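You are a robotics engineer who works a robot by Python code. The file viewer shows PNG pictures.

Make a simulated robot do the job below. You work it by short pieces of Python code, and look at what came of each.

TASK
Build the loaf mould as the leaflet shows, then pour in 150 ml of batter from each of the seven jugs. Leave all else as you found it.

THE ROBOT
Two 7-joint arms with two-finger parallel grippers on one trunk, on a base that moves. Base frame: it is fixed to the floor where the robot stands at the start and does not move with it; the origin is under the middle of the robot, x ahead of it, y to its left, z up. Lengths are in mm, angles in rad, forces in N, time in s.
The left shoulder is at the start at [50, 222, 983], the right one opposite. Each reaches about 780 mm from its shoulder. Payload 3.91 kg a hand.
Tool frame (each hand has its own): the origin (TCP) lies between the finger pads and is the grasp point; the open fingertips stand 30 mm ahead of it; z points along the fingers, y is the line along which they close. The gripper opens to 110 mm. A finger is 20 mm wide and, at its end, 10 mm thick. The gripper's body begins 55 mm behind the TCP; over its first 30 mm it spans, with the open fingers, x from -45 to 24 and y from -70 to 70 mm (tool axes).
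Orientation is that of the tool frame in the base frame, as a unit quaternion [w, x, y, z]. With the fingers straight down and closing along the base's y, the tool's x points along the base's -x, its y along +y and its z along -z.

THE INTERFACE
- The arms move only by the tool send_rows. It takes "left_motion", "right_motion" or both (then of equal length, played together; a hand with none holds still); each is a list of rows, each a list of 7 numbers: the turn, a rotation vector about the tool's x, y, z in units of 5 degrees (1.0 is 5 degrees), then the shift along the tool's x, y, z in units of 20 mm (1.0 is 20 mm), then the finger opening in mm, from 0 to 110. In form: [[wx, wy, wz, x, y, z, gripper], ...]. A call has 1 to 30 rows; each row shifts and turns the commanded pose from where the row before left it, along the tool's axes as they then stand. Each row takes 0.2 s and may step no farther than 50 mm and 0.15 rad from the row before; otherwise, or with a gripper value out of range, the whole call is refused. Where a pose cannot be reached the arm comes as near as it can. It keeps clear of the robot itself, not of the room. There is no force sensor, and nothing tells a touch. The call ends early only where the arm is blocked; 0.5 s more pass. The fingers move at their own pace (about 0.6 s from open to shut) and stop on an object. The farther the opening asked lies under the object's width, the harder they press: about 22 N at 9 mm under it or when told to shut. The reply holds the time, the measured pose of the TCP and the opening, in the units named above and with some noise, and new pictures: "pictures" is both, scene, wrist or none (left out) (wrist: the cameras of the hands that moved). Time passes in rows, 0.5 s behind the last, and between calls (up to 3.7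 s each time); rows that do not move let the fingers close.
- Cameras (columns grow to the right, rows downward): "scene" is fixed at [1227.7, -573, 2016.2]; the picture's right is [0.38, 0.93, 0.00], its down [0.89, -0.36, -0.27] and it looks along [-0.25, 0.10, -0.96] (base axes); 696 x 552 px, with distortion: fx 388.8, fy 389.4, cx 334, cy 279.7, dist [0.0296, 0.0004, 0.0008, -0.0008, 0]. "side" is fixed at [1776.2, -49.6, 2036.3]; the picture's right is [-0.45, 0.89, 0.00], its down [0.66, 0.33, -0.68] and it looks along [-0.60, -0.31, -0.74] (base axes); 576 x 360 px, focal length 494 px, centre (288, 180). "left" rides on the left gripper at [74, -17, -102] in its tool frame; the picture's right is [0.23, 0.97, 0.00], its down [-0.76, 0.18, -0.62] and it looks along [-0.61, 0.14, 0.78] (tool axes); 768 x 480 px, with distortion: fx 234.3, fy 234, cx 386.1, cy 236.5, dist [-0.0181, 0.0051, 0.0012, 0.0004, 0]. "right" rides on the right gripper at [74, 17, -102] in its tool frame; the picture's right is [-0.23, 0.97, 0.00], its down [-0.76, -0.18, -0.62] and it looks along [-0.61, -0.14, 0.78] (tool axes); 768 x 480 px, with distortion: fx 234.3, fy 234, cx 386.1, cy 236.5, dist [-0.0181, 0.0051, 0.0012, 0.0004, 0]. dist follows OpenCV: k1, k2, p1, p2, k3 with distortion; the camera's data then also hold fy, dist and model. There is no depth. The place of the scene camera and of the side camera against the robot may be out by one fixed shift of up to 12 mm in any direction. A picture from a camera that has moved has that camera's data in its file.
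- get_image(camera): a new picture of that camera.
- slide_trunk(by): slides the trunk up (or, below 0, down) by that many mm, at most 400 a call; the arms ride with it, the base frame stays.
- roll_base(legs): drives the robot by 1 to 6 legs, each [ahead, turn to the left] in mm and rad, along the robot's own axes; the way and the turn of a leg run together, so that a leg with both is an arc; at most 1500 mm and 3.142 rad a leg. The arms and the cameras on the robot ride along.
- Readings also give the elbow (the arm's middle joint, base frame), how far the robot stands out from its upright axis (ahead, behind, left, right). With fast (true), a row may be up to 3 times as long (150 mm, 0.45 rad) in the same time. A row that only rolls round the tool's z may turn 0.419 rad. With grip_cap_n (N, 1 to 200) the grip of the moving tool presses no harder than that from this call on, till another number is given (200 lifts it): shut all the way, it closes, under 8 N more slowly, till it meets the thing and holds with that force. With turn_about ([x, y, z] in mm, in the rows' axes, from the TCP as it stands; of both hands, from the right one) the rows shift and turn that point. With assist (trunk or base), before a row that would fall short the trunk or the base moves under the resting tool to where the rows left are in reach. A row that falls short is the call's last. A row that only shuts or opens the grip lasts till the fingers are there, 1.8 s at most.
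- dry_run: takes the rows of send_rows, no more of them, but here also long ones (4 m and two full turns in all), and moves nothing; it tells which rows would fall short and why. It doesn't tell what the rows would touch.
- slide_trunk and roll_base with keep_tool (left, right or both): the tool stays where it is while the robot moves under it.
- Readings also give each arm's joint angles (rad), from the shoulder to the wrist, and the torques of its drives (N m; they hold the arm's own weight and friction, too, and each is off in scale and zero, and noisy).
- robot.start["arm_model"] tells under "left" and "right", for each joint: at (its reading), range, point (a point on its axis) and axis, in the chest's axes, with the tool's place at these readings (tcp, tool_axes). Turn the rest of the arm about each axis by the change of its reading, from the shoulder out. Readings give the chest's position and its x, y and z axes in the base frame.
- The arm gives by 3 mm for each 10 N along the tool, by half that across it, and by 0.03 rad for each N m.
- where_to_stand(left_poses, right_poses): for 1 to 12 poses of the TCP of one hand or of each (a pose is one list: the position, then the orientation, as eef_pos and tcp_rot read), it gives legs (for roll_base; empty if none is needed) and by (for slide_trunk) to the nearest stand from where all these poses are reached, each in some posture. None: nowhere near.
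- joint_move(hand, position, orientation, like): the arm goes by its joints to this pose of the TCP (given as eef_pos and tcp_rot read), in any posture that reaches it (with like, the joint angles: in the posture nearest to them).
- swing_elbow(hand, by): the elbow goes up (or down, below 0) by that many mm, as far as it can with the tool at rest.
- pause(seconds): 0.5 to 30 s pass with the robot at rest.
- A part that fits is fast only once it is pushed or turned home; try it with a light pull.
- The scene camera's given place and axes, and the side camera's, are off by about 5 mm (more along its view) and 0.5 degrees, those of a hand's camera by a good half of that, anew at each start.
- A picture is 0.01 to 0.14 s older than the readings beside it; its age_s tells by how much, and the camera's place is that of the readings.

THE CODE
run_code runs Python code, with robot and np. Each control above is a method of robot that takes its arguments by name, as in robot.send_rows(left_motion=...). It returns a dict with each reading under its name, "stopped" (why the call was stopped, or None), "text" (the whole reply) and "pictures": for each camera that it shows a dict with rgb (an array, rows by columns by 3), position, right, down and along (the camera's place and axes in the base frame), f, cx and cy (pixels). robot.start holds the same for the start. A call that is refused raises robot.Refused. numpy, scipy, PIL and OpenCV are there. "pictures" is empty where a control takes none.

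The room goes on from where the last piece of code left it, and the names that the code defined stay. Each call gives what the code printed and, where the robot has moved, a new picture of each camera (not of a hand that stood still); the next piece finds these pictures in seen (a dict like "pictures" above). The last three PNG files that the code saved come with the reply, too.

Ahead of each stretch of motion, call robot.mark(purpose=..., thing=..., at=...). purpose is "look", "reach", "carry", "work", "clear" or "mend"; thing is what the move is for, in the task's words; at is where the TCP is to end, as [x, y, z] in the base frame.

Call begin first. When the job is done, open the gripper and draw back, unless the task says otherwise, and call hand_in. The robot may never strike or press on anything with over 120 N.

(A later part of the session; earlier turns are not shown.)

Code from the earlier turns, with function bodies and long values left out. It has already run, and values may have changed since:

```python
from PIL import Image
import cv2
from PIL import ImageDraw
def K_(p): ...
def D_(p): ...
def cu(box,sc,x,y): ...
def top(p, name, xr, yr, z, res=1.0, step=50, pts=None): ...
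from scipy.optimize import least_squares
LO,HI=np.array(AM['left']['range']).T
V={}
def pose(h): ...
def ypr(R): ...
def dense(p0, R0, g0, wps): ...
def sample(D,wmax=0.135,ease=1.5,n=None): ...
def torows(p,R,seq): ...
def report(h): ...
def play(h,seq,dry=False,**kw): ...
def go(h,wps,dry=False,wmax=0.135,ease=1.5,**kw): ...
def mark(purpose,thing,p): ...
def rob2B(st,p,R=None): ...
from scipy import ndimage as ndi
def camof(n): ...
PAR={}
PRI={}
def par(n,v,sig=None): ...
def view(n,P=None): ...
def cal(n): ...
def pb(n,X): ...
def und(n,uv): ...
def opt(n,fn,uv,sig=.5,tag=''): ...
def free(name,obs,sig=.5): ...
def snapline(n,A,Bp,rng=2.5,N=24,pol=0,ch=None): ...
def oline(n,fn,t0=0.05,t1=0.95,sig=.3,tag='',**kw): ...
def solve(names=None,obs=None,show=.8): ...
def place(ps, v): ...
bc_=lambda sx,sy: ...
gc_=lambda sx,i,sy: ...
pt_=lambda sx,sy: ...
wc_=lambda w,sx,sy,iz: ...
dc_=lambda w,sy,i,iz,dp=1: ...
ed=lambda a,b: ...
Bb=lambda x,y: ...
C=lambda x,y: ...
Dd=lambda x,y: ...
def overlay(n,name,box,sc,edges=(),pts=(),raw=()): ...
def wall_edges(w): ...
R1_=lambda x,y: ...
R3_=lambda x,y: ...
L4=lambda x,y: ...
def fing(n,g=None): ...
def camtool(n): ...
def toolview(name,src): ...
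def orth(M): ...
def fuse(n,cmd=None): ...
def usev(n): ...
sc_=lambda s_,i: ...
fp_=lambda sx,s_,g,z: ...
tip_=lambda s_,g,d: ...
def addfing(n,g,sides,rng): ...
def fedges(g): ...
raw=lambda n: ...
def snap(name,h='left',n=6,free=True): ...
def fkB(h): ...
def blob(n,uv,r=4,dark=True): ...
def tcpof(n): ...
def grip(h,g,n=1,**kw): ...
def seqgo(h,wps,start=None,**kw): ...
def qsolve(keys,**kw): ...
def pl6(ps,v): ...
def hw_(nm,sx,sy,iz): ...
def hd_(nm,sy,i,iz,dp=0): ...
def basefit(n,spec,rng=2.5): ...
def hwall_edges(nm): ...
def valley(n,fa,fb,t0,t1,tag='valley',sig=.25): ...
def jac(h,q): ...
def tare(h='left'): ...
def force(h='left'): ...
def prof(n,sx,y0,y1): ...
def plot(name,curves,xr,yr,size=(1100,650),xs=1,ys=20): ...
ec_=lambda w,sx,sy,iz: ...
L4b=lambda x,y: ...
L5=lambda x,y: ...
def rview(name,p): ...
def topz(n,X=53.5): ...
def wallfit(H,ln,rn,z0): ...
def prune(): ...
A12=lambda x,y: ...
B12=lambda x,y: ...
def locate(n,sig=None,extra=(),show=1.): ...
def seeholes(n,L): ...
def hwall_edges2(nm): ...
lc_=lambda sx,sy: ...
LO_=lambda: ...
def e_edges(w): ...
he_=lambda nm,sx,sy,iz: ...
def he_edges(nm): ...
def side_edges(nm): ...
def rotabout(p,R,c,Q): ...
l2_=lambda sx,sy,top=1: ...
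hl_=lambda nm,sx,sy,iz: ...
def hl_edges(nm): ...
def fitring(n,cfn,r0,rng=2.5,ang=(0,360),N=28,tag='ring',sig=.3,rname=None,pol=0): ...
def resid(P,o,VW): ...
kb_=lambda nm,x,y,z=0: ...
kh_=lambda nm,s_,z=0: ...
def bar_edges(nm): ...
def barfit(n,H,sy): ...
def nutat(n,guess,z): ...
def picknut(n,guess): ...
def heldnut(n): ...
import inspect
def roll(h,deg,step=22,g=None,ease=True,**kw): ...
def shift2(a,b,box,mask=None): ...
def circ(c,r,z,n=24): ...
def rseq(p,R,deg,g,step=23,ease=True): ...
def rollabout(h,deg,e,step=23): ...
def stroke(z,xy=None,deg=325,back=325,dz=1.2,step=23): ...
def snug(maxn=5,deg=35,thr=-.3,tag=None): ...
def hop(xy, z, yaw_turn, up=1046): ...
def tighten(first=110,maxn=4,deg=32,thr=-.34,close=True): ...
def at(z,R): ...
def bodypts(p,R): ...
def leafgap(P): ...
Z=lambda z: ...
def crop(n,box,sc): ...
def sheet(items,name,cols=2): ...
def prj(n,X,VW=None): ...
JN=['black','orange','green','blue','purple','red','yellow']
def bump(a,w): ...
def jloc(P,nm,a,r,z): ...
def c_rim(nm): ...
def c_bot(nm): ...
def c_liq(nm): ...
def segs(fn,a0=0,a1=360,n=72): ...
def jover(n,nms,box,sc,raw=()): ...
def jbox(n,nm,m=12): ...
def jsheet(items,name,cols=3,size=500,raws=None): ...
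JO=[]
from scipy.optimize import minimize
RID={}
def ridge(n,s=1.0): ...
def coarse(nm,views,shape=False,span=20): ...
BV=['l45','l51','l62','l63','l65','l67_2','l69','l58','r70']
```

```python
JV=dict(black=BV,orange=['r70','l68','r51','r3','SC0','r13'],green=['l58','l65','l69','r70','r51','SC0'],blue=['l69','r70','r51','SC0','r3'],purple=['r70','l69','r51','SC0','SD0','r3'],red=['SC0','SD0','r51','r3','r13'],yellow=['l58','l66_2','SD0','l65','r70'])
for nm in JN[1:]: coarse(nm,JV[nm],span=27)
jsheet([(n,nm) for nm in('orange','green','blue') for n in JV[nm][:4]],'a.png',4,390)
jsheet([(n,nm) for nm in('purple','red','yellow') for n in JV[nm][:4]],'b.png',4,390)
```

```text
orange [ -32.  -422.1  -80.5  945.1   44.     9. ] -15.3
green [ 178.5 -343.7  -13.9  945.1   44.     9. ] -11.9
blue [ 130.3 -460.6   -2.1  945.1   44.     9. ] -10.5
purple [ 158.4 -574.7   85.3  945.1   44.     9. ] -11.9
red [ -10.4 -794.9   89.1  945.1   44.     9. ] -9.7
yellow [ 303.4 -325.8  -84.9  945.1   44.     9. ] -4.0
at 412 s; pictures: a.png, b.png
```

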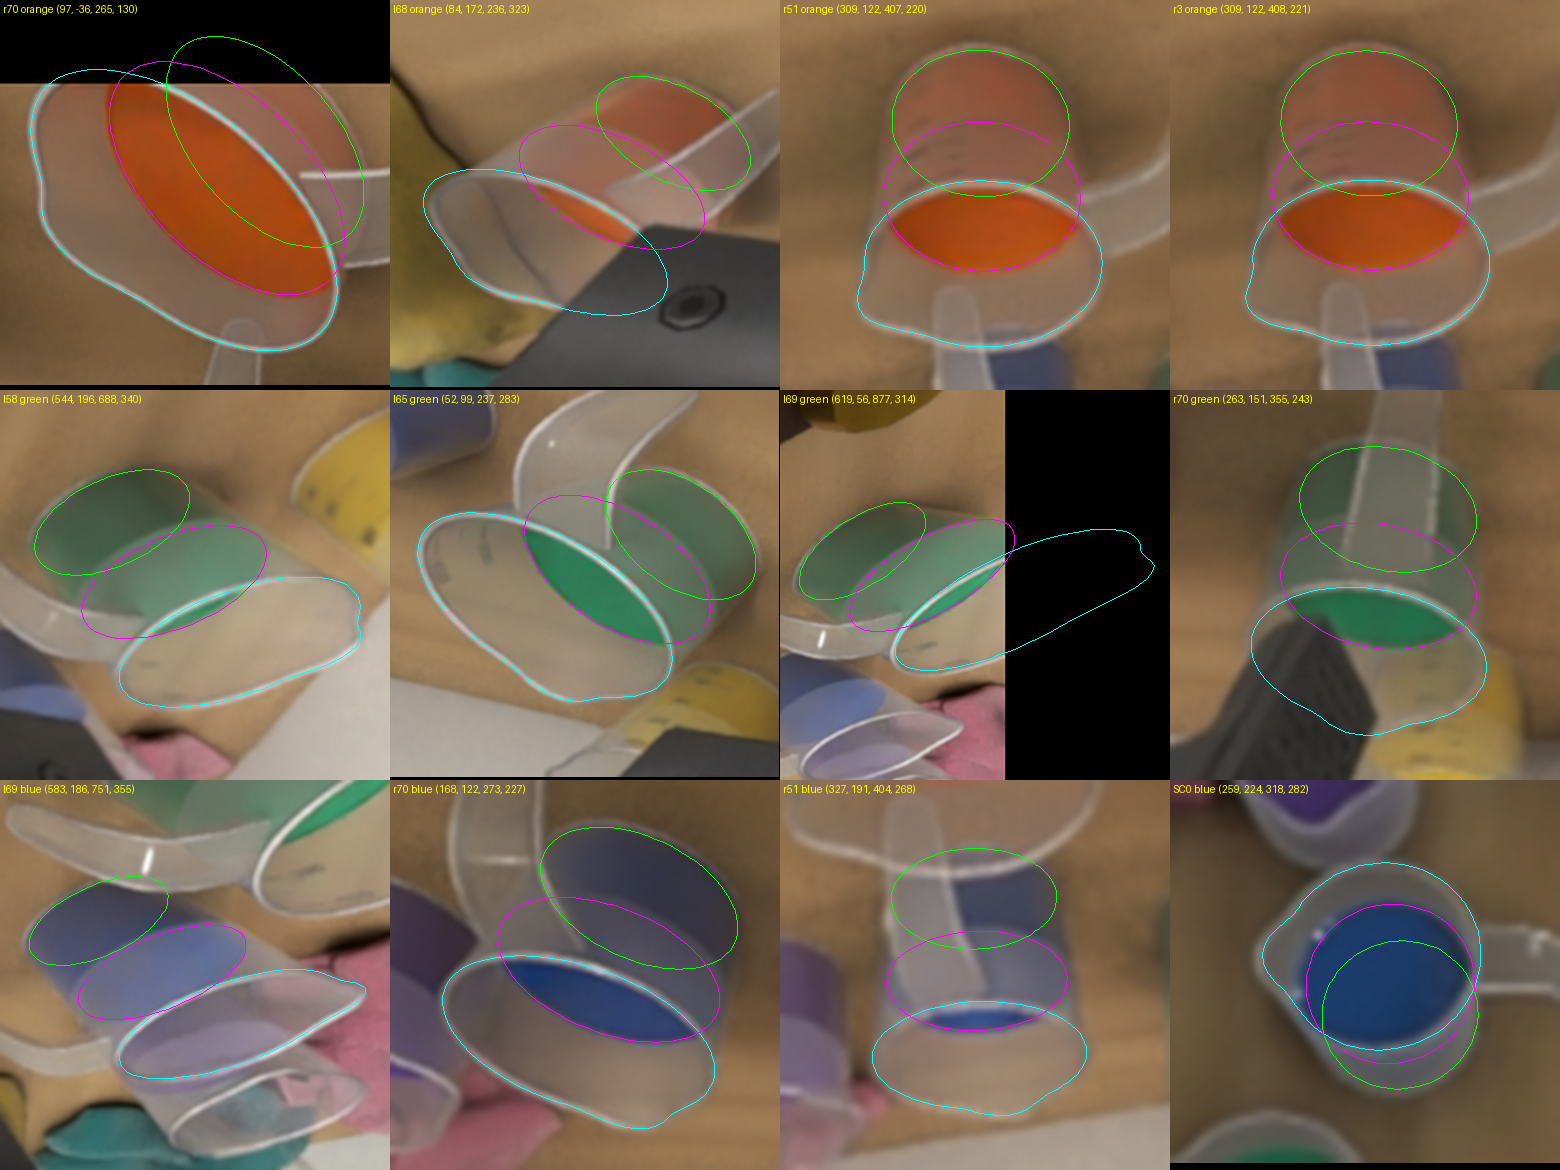

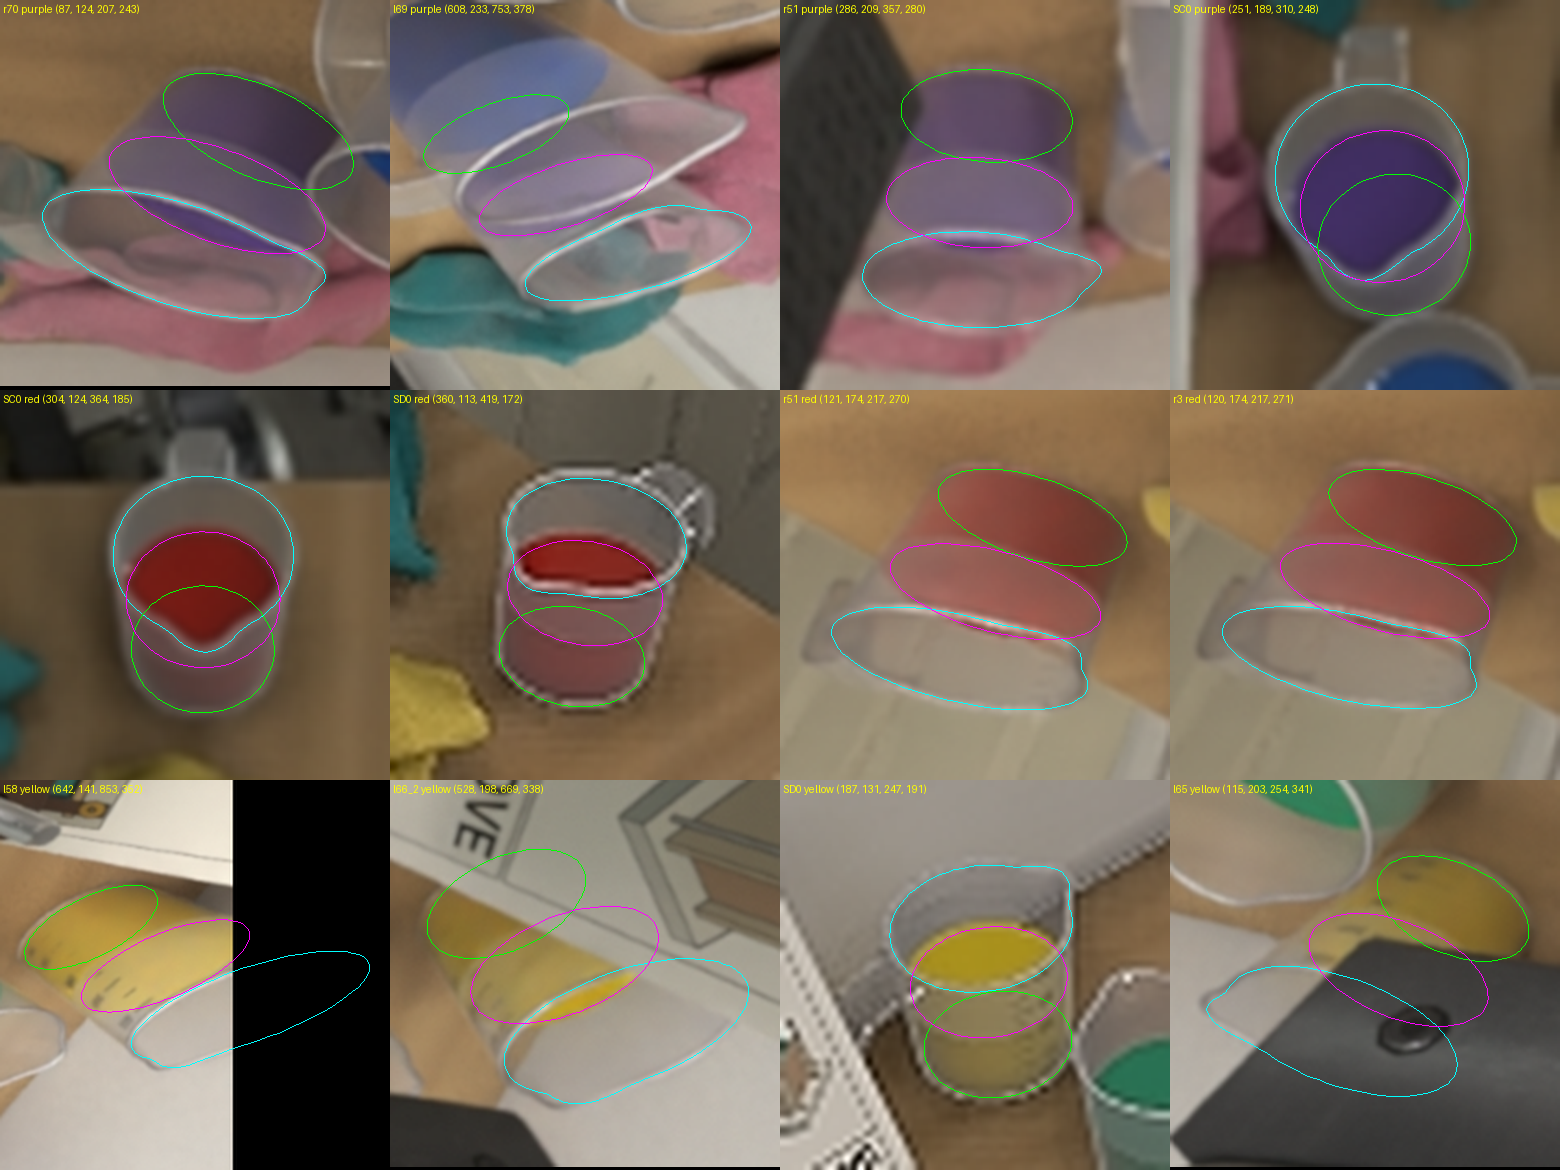

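```python
def profile(n,u,nn,rng):
    s=np.arange(-rng-1.5,rng+1.51,.1);q=u+s[:,None]*nn;img=V[n]['rgb'].astype(float)
    return s,np.stack([ndi.map_coordinates(img[...,k],[q[:,1],q[:,0]],order=1,mode='nearest') for k in range(3)],1)
def ongripper(n,u):
    if n[0]=='l': return u[1]>258+ (u[0]-185)*.15 and 110<u[0]<625 or u[1]>330 and 40<u[0]<680 or (275<u[0]<495 and u[1]>176 and V[n].get('mask',1) and abs(u[0]-385)>5)
    if n[0]=='r': return u[1]>300-(u[0]-200)*.14 and 160<u[0]<650
    return False
def extract(n,nm,kind,fn,rng=2.,N=60,thr=4,other=None):
    a=np.linspace(0,360,N,endpoint=False);U=prj(n,fn(PAR,a));U2=prj(n,fn(PAR,a+.3));out=[];H,Wd=V[n]['rgb'].shape[:2]
    O=None if other is None else prj(n,np.vstack([segs(o,n=360) for o in other]))
    for ai,u,u2 in zip(a,U,U2):
        if not(3<u[0]<Wd-4 and 3<u[1]<H-4) or ongripper(n,u): continue
        if O is not None and np.linalg.norm(O-u,axis=1).min()<4: continue
        d=(u2-u)/np.linalg.norm(u2-u);nn=np.array([-d[1],d[0]]);s,pr=profile(n,u,nn,rng)
        if kind=='ridge': g=-ndi.gaussian_filter1d(pr.min(1),9,order=2,mode='nearest')*100
        else: g=np.linalg.norm(ndi.gaussian_filter1d(pr,6,axis=0,order=1,mode='nearest'),axis=1)*10
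        i=15+np.argmax(g[15:-15])
        if g[i]>thr and 15<i<len(s)-16: out.append((ai,u+s[i]*nn,nn))
    if len(out)>3: JO.append(dict(n=n,nm=nm,kind=kind,fn=fn,a=np.array([o[0] for o in out]),uv=np.array([o[1] for o in out]),nn=np.array([o[2] for o in out])))
def jres(P,o,VW): return ((prj(o['n'],o['fn'](P,o['a']),VW)-o['uv'])*o['nn']).sum(1)
def jsolve(names,obs=None,sig=.5,quiet=False):
    obs=obs or JO;sz=[PAR[n].size for n in names];ix=np.r_[0,np.cumsum(sz)];vs={o['n'] for o in obs}
    def un(x):
        P=dict(PAR)
        for i,n in enumerate(names): P[n]=x[ix[i]:ix[i+1]]
        return P
    def f(x):
        P=un(x);VW={n:view(n,P) for n in vs}
        return np.concatenate([jres(P,o,VW)/sig/np.sqrt(max(1,len(o['a'])/12)) for o in obs]+[(P[n]-PRI[n][0])/PRI[n][1] for n in names if n in PRI])
    r=least_squares(f,np.concatenate([PAR[n] for n in names]),loss='soft_l1',f_scale=.6,max_nfev=15);PAR.update(un(r.x));sd=np.sqrt(np.diag(np.linalg.pinv(r.jac.T@r.jac)))
    if not quiet:
        for i,n in enumerate(names):
            if not n.startswith('v_'): print(n,PAR[n].round(2),'+-',sd[ix[i]:ix[i+1]].round(2))
JV=dict(black=['l45','l51','l62','l63','l65','l67_2','l69','l58','r70'],orange=['r70','l68','r51','r3','SC0'],green=['l58','l65','l69','r70','r51','SC0'],blue=['l69','r70','r51','SC0','r3'],purple=['r70','l69','r51','SC0','SD0','r3'],red=['SC0','SD0','r51','r3'],yellow=['l58','l66_2','SD0','l65'])
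allv=sorted({n for v in JV.values() for n in v});
for n in allv:
    if n[0] in'lr' and n not in('l61',): PRI['v_'+n]=(PAR['v_'+n]*0,np.array([.8]*3+[.12]*3))
names=['js','jl']+['j_'+n for n in JN]+['lv_'+n for n in JN]+['v_'+n for n in allv if n[0] in 'lr']
for it in range(2):
    JO=[]
    for nm in JN:
        for n in JV[nm]:
            extract(n,nm,'ridge',c_rim(nm),2.2);extract(n,nm,'edge',c_liq(nm),2.2,other=[c_rim(nm)],thr=5)
    jsolve(names,quiet=it==0)
jsheet([(n,'black') for n in('l45','l63','l69')]+[('l65','green'),('l69','blue'),('r70','orange')],'a.png')
```

```text
js [946.33  43.77   8.86  29.47  -0.17  37.  ] +- [0.48 0.07 0.17 0.54 0.22 5.  ]
jl [40.82  0.07] +- [0.1  0.04]
j_black [  -1.09 -242.03    6.58] +- [0.31 0.31 0.31]
j_orange [ -30.24 -420.83  -81.48] +- [0.28 0.34 0.82]
j_green [ 178.68 -343.23  -13.66] +- [0.34 0.3  1.31]
j_blue [ 132.03 -458.58   -3.12] +- [0.31 0.33 1.62]
j_purple [ 160.37 -573.51   90.05] +- [0.35 0.4  1.27]
j_red [  -9.36 -795.52   91.26] +- [0.44 0.62 2.54]
j_yellow [ 303.68 -326.03  -83.53] +- [0.57 0.5  1.53]
lv_black [906.86] +- [0.55]
lv_orange [907.2] +- [0.57]
lv_green [907.43] +- [0.55]
lv_blue [907.69] +- [0.56]
lv_purple [907.67] +- [0.56]
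lv_red [907.07] +- [0.63]
lv_yellow [907.39] +- [0.6]
at 412 s; pictures: a.png
```

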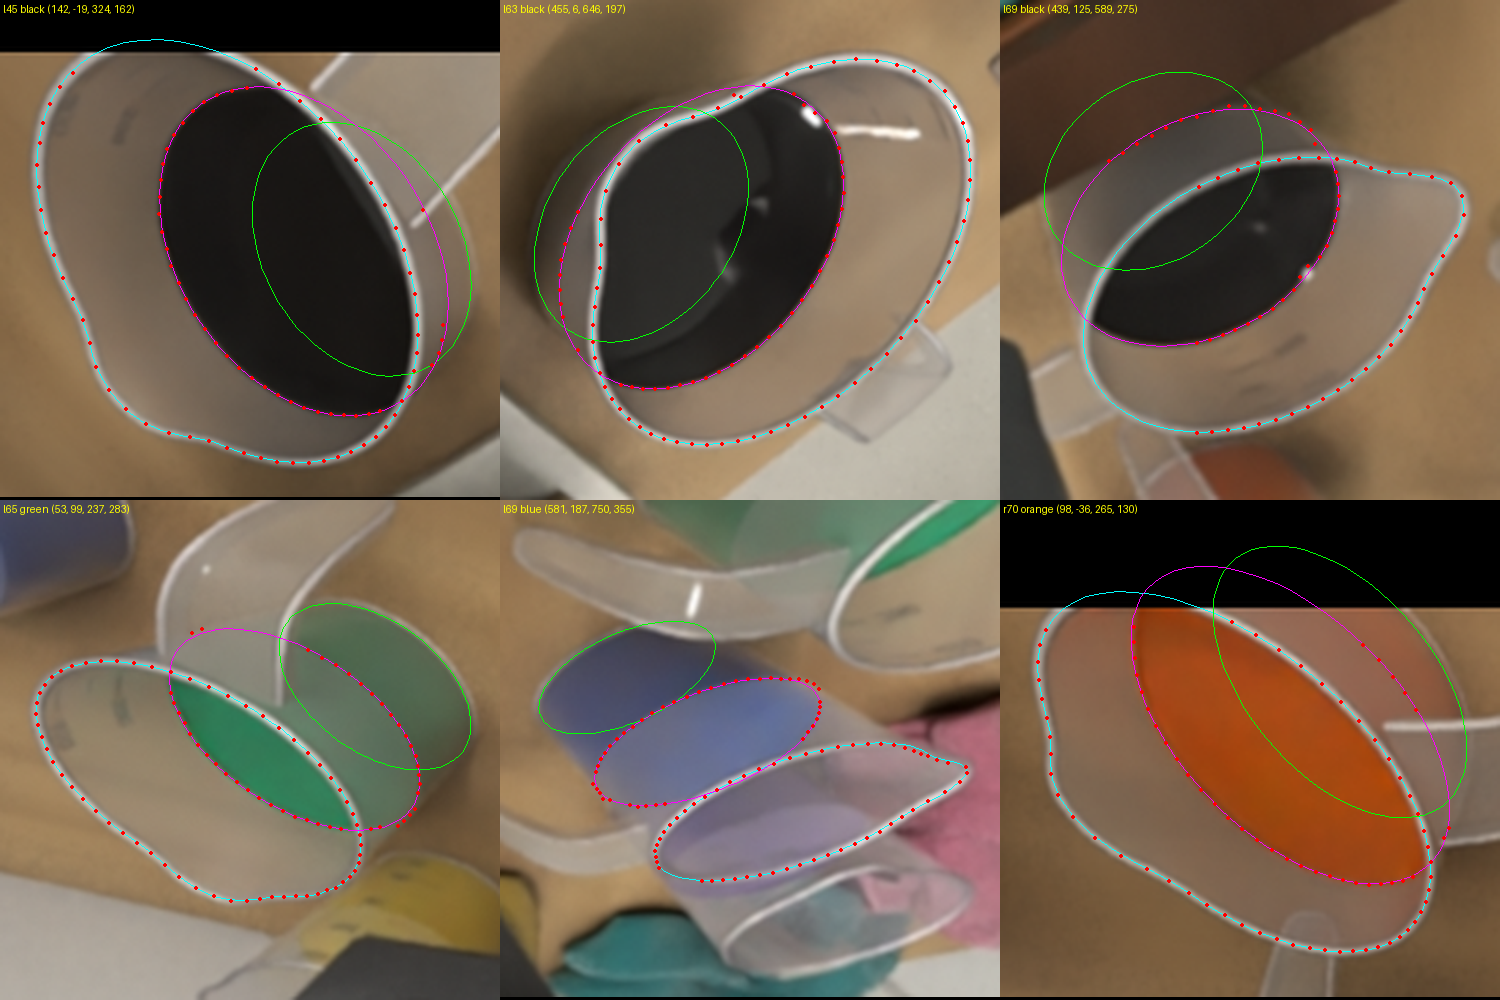

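```python
print(LO,HI)
# rectified side views on the plane through the jug's axis and spout
def sidev(n,nm,off=0,res=.2,xr=(-110,65),zr=(855,960)):
    j=PAR['j_'+nm];e=np.array([np.cos(np.radians(j[2])),np.sin(np.radians(j[2])),0]);f=np.array([-e[1],e[0],0])
    xs=np.arange(*xr,res);zs=np.arange(zr[1],zr[0],-res);XX,ZZ=np.meshgrid(xs,zs);P=np.r_[j[:2],0]+XX[...,None]*e+off*f+ZZ[...,None]*[0,0,1]
    U=prj(n,P.reshape(-1,3)).reshape(*XX.shape,2).astype('f4');im=Image.fromarray(cv2.remap(V[n]['rgb'],U[...,0],U[...,1],cv2.INTER_CUBIC));d=ImageDraw.Draw(im)
    for x in range(-100,61,20):
        d.text(((x-xr[0])/res,0),str(x),fill='yellow')
        for z in range(863,955,10): u,v=(x-xr[0])/res,(zr[1]-z)/res;d.line([(u-2,v),(u+2,v)],fill='cyan');d.line([(u,v-2),(u,v+2)],fill='cyan')
    for z in range(863,955,10): d.text((0,(zr[1]-z)/res-5),str(z-863),fill='yellow')
    d.text((400,12),'%s %s %g'%(n,nm,off),fill='white');return im
ims=[sidev('l69','blue',15),sidev('l69','green',15),sidev('r51','orange',-15),sidev('l65','green',15)]
M=Image.new('RGB',(1750,1050))
for i,im in enumerate(ims): M.paste(im,((i%2)*875,(i//2)*525))
M.save('a.png')
top(cal('l58'),'b.png',(150,420),(-620,-150),863,res=.5,step=25)
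top(cal('r70'),'c.png',(150,420),(-700,-150),863,res=.5,step=25)
```

```text
[-1.15 -0.4  -2.57  0.03 -2.86 -2.01 -3.  ] [2.97 2.57 2.57 2.51 2.86 2.01 3.  ]
at 412 s; pictures: a.png, b.png, c.png
```

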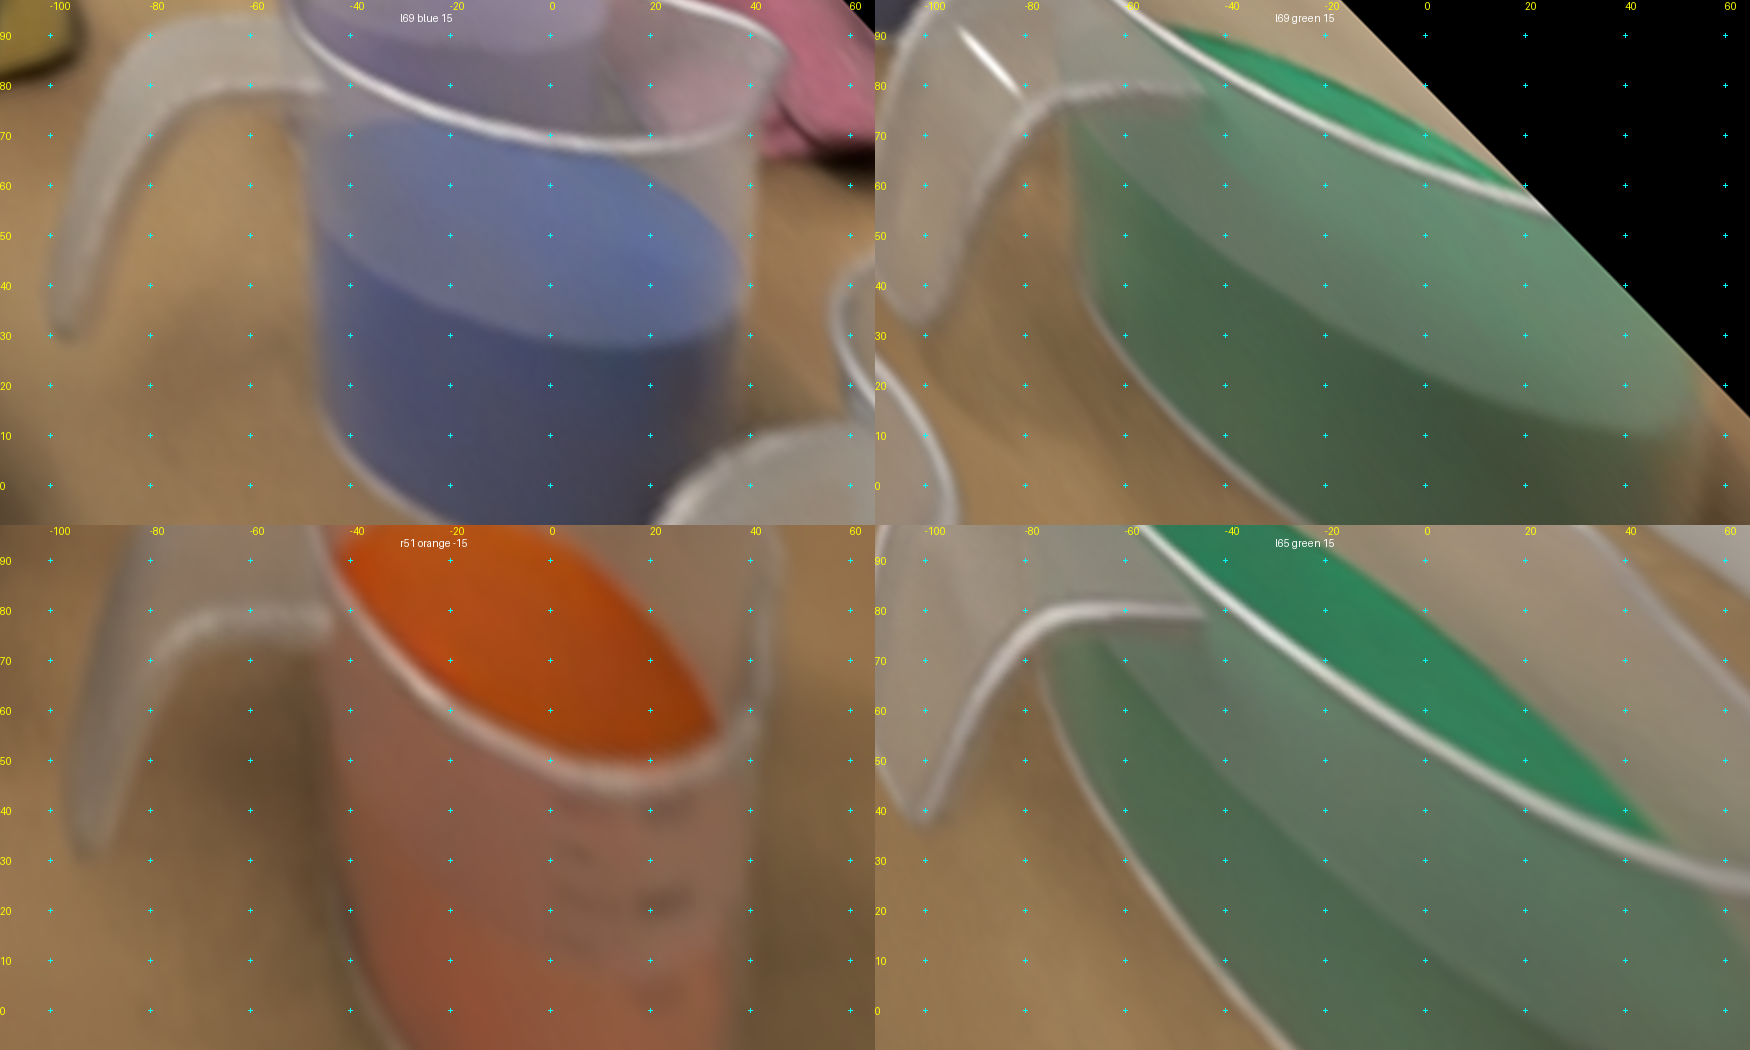

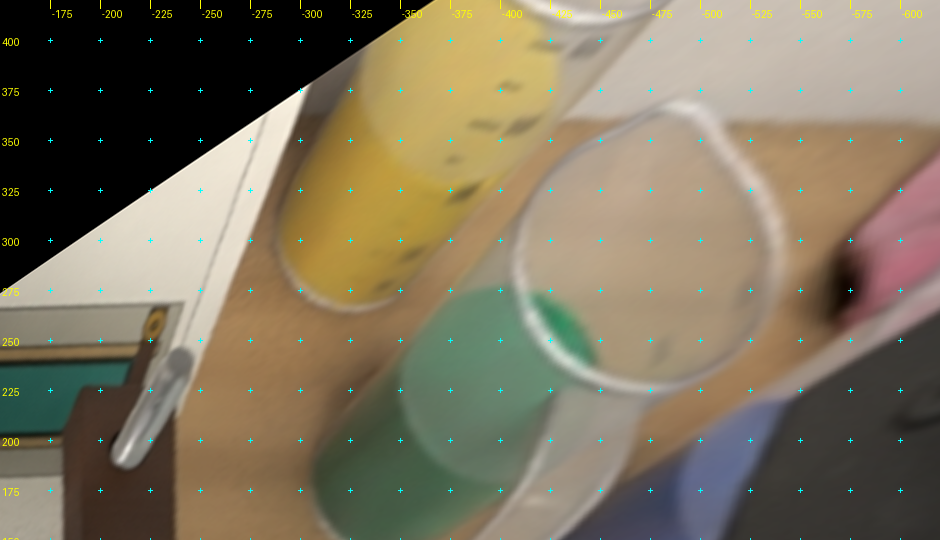

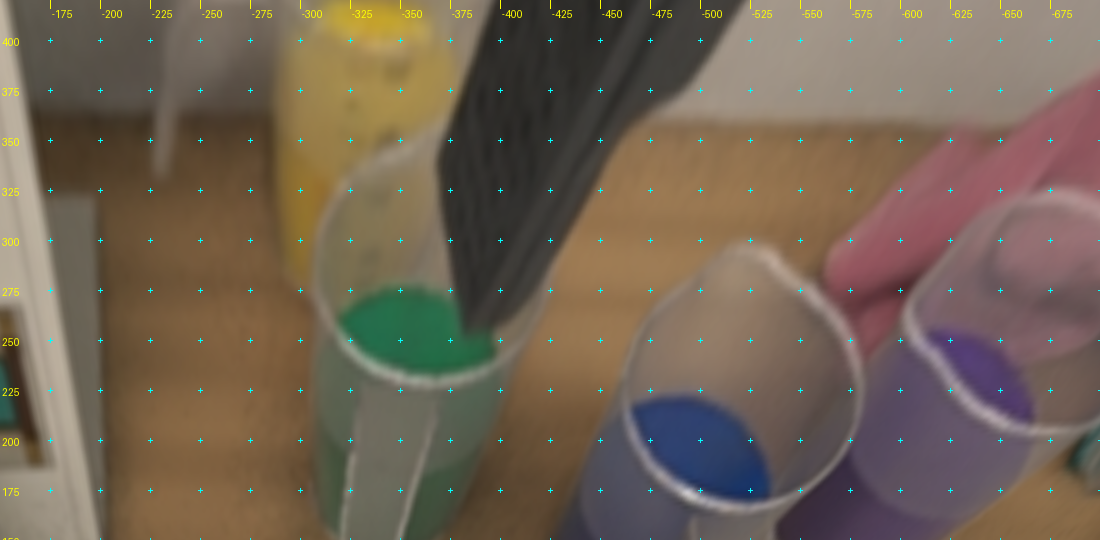

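```python
def rin(z): return 40.8+(z-907.3)*.054
def unroll(n,nm,a0,a1,dr=1.8,res=.15,P=None):
    aa=np.arange(a0,a1,res*1.4);zs=np.arange(952,858,-res);AA,ZZ=np.meshgrid(aa,zs)
    X=jloc(PAR,nm,AA.ravel(),rin(ZZ.ravel())+dr,ZZ.ravel());U=prj(n,X).reshape(*AA.shape,2).astype('f4')
    im=Image.fromarray(cv2.remap(V[n]['rgb'],U[...,0],U[...,1],cv2.INTER_CUBIC));d=ImageDraw.Draw(im)
    for z in range(863,950,5):
        v=(952-z)/res;d.line([(0,v),(10,v)],fill='yellow');d.line([(im.width-10,v),(im.width,v)],fill='yellow')
        if z%10==3:d.text((12,v-5),str(z-863),fill='yellow')
    d.text((60,2),'%s %s %d..%d'%(n,nm,a0,a1),fill='white');return im
ims=[unroll('l58','yellow',-125,-45),unroll('l51','black',-125,-45),unroll('l65','green',-125,-45),unroll('l65','green',90,170),unroll('l69','green',80,160),unroll('l58','yellow',-170,-90),unroll('l65','blue',90,170),unroll('r70','orange',-170,-90)]
M=Image.new('RGB',(385*4,630*2))
for i,im in enumerate(ims): M.paste(im,((i%4)*385,(i//4)*630))
M.save('a.png')
```

```text
at 412 s; pictures: a.png
```

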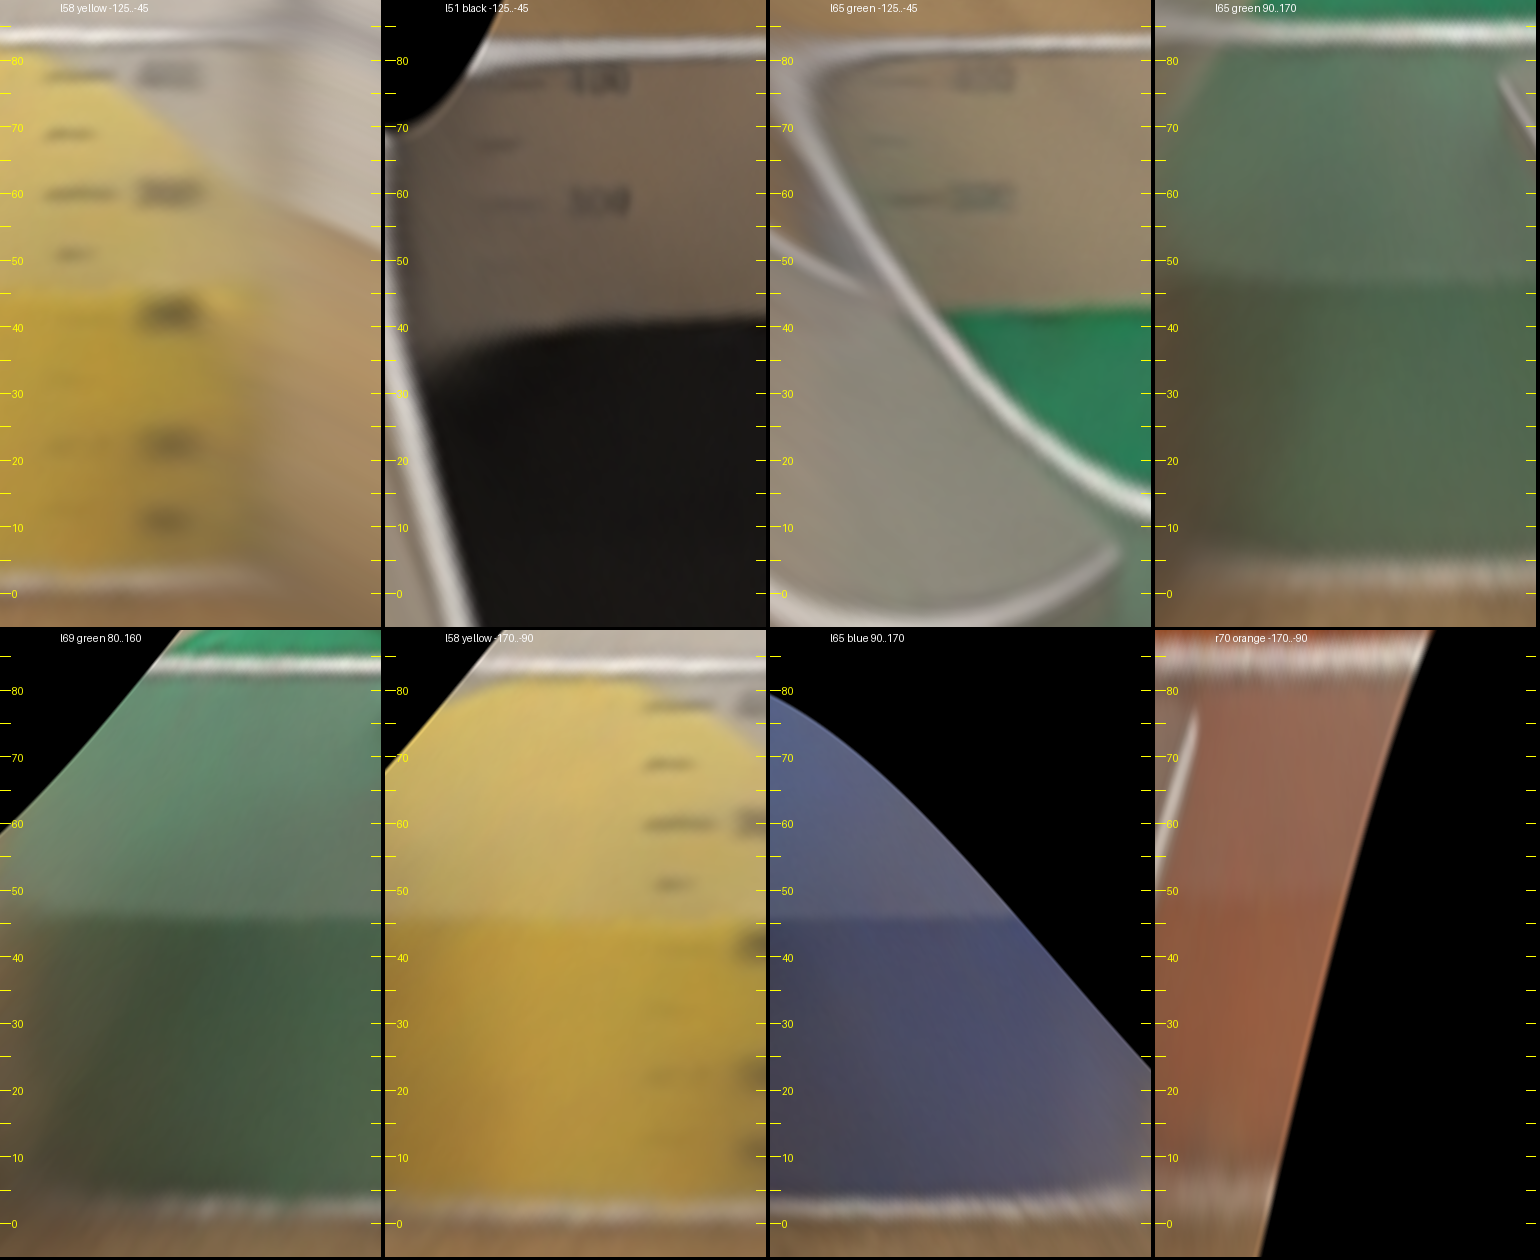

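```python
toolview('lTn','l68');o,R=view('lTn')
for uv in[(115,333),(186,260),(572,318),(621,387),(122,341),(615,391)]:
    d=R@np.r_[und('l68',uv)[0],1];print(uv,'x=23:',(o+d*(23.5-o[0])/d[0]).round(1),'z=-55',(o+d*(-55-o[2])/d[2]).round(1))
snap('r83','right',6,free=False)
def boxedges(p,R,lo,hi):
    C=np.array([[x,y,z] for x in(lo[0],hi[0]) for y in(lo[1],hi[1]) for z in(lo[2],hi[2])]);C=p+C@R.T
    return [(C[i],C[j]) for i in range(8) for j in range(i+1,8) if bin(i^j).count('1')==1]
ims=[]
for rn,ln in(('r51','l51'),('r58','l58'),('r52','l52'),('r49','l49')):
    p,R=tcpof(ln);overlay(rn,'t.png',(540,130,768,400),3.4,edges=boxedges(p,R,(-45,-70,-85),(24,70,-55)));ims.append(Image.open('t.png').copy())
M=Image.new('RGB',(1560,920))
for i,im in enumerate(ims[:2]): M.paste(im,(i*780,0))
M.save('a.png')
for i,im in enumerate(ims[2:]): M.paste(im,(i*780,0))
M.save('b.png')
```

```text
(115, 333) x=23: [ 23.5 -53.7 -74.9] z=-55 [-21.9 -89.2 -55. ]
(186, 260) x=23: [ 23.5 -53.5 -56.4] z=-55 [ 21.7 -54.9 -55. ]
(572, 318) x=23: [ 23.5  52.9 -56.2] z=-55 [ 22.   55.1 -55. ]
(621, 387) x=23: [ 23.5  53.4 -74.8] z=-55 [-21.4 117.5 -55. ]
(122, 341) x=23: [ 23.5 -51.6 -76.1] z=-55 [-27.5 -89.4 -55. ]
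(615, 391) x=23: [ 23.5  50.7 -75.8] z=-55 [-26.2 118.9 -55. ]
at 412 s; pictures: t.png, a.png, b.png
```

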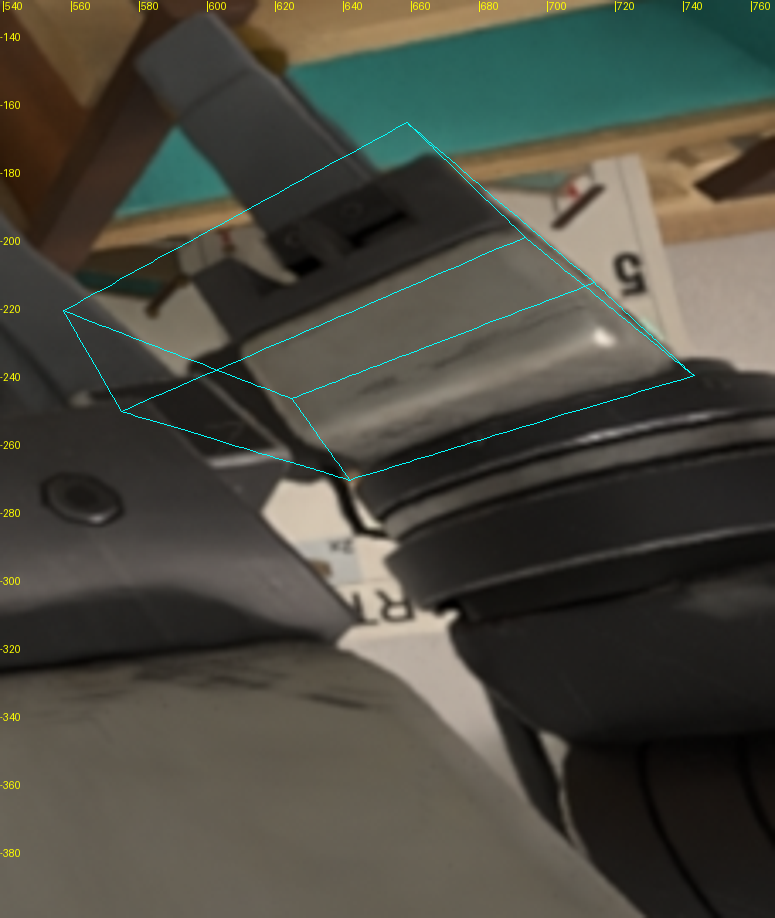

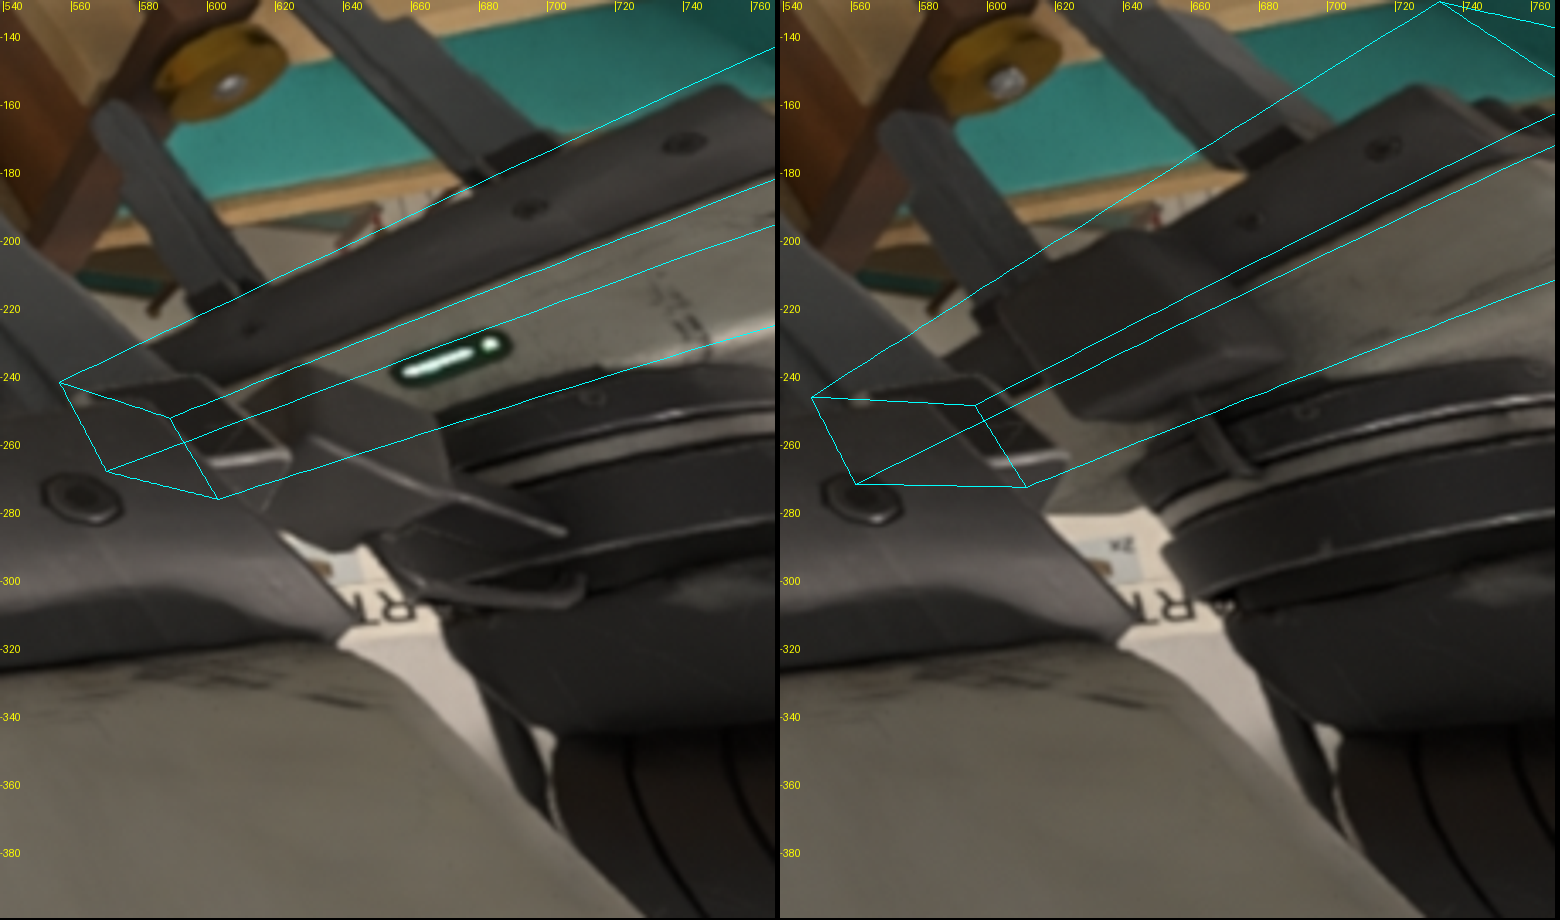

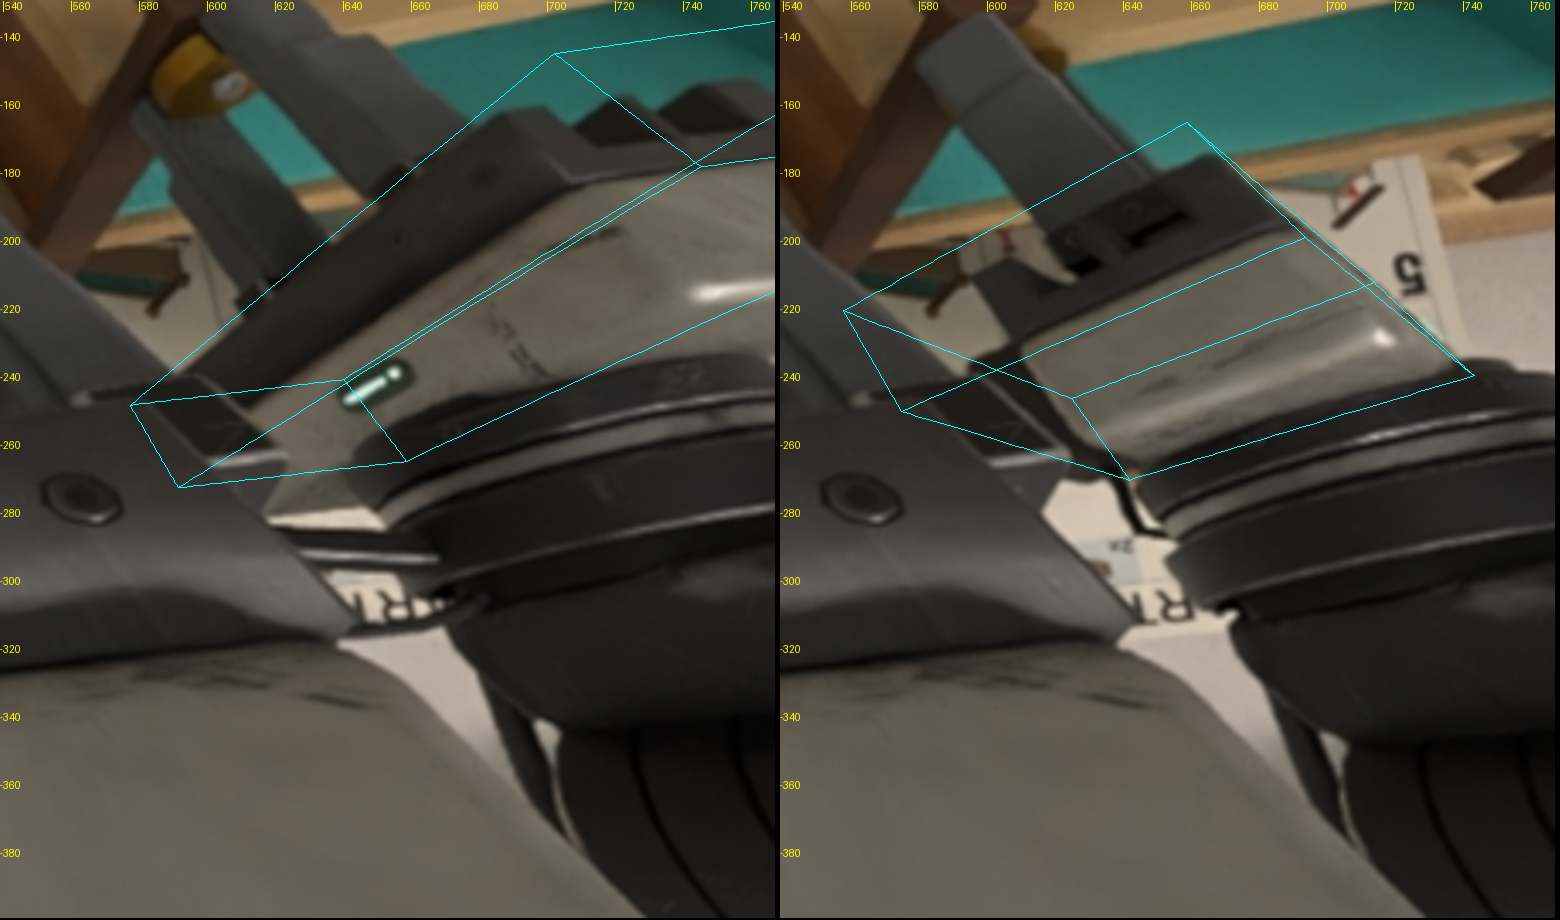

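```python
p,R=tcpof('l82');print(pb('r83',p+R@[-45,0,-70]))
out=[]
for rn,ln in(('r50','l50'),('r31','l31'),('r32','l32'),('r39','l39'),('r41','l41'),('r29','l29'),('r21','l21'),('r25','l25'),('r17','l17'),('r8','l8')):
    p,R=tcpof(ln);o,_=view(rn);d=R.T@(o-p);print(rn,d.round(),pb(rn,p+R@[-45,0,-70]).round())
p,R=tcpof('l50');overlay('r50','a.png',(540,130,768,400),4,edges=boxedges(p,R,(-45,-53,-85),(24,53,-55)))
```

```text
[[1156.29  118.4 ]]
r50 [ -30.  291. -163.] [[751. 190.]]
r31 [-353. -278. -206.] [[693. 212.]]
r32 [ 368. -663. -266.] [[832. 198.]]
r39 [ 281. -205. -143.] [[601. 289.]]
r41 [ 282. -204. -179.] [[585. 264.]]
r29 [-353. -280. -107.] [[780. 299.]]
r21 [ 279. -495.  -86.] [[1073.  313.]]
r25 [ 280. -212. -108.] [[625. 320.]]
r17 [-354. -232. -225.] [[722. 169.]]
r8 [-354. -328. -218.] [[654. 225.]]
at 412 s; pictures: a.png
```

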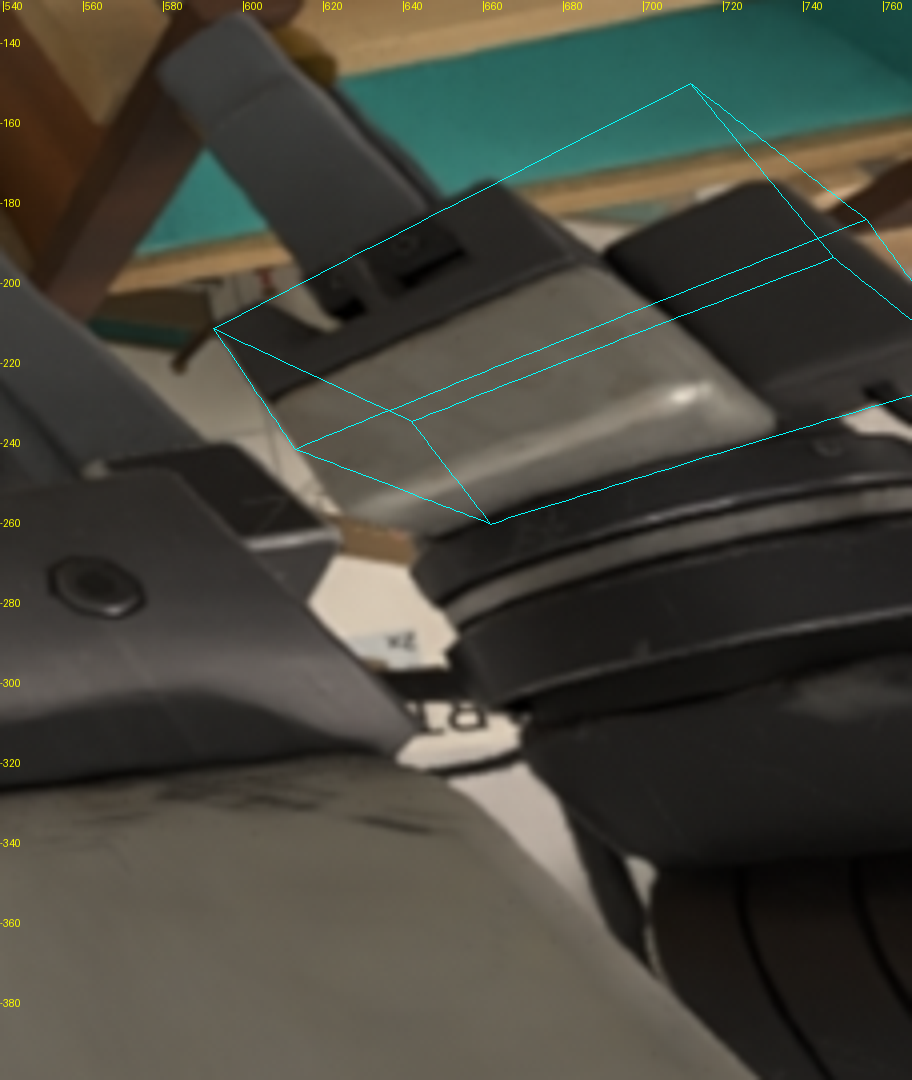

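```python
def ray_tool(rn,ln,uv):
    p,R=tcpof(ln);o,Rc=view(rn);d=Rc@np.r_[und(rn,uv)[0],1];return R.T@(o-p),R.T@d/np.linalg.norm(d)
for uv in[(690.5,192),(728,174.5),(730,226),(767,205)]:
    o,d=ray_tool('r50','l50',uv);print(uv,[(o+d*(y-o[1])/d[1]).round().tolist() for y in(0,21,40)])
bx=(540,130)
for xy in[(1110,232),(995,300),(1075,410),(1260,355),(1165,250)]:
    o,d=ray_tool('r58','l58',cu(bx,3.4,xy[0]-780,xy[1]));print(xy,[(o+d*(x-o[0])/d[0]).round().tolist() for x in(-30,-45,-60,-75)])
ims=[]
for rn,ln in(('r31','l31'),('r8','l8'),('r17','l17'),('r41','l41')):
    p,R=tcpof(ln);u=pb(rn,p+R@[0,0,-80])[0];b=(int(u[0]-95),int(u[1]-80),int(u[0]+95),int(u[1]+70))
    overlay(rn,'t.png',b,4,edges=boxedges(p,R,(-24,-53,-75),(24,53,-55)));ims.append(Image.open('t.png').copy())
M=Image.new('RGB',(1520,1200))
for i,im in enumerate(ims): M.paste(im,((i%2)*760,(i//2)*600))
M.save('a.png')
```

```text
(690.5, 192) [[-24.0, 0.0, -54.0], [-25.0, 21.0, -62.0], [-25.0, 40.0, -69.0]]
(728, 174.5) [[-44.0, 0.0, -53.0], [-43.0, 21.0, -61.0], [-42.0, 40.0, -68.0]]
(730, 226) [[-26.0, 0.0, -88.0], [-26.0, 21.0, -94.0], [-26.0, 40.0, -99.0]]
(767, 205) [[-44.0, 0.0, -83.0], [-43.0, 21.0, -89.0], [-42.0, 40.0, -94.0]]
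(1110, 232) [[-30.0, -9.0, -53.0], [-45.0, -15.0, -60.0], [-60.0, -21.0, -67.0], [-75.0, -27.0, -74.0]]
(995, 300) [[-30.0, 19.0, -53.0], [-45.0, 12.0, -59.0], [-60.0, 4.0, -66.0], [-75.0, -3.0, -73.0]]
(1075, 410) [[-30.0, 19.0, -87.0], [-45.0, 11.0, -92.0], [-60.0, 4.0, -97.0], [-75.0, -4.0, -102.0]]
(1260, 355) [[-30.0, -15.0, -92.0], [-45.0, -20.0, -97.0], [-60.0, -26.0, -101.0], [-75.0, -31.0, -106.0]]
(1165, 250) [[-30.0, -15.0, -63.0], [-45.0, -20.0, -70.0], [-60.0, -26.0, -76.0], [-75.0, -31.0, -82.0]]
at 412 s; pictures: t.png, a.png
```

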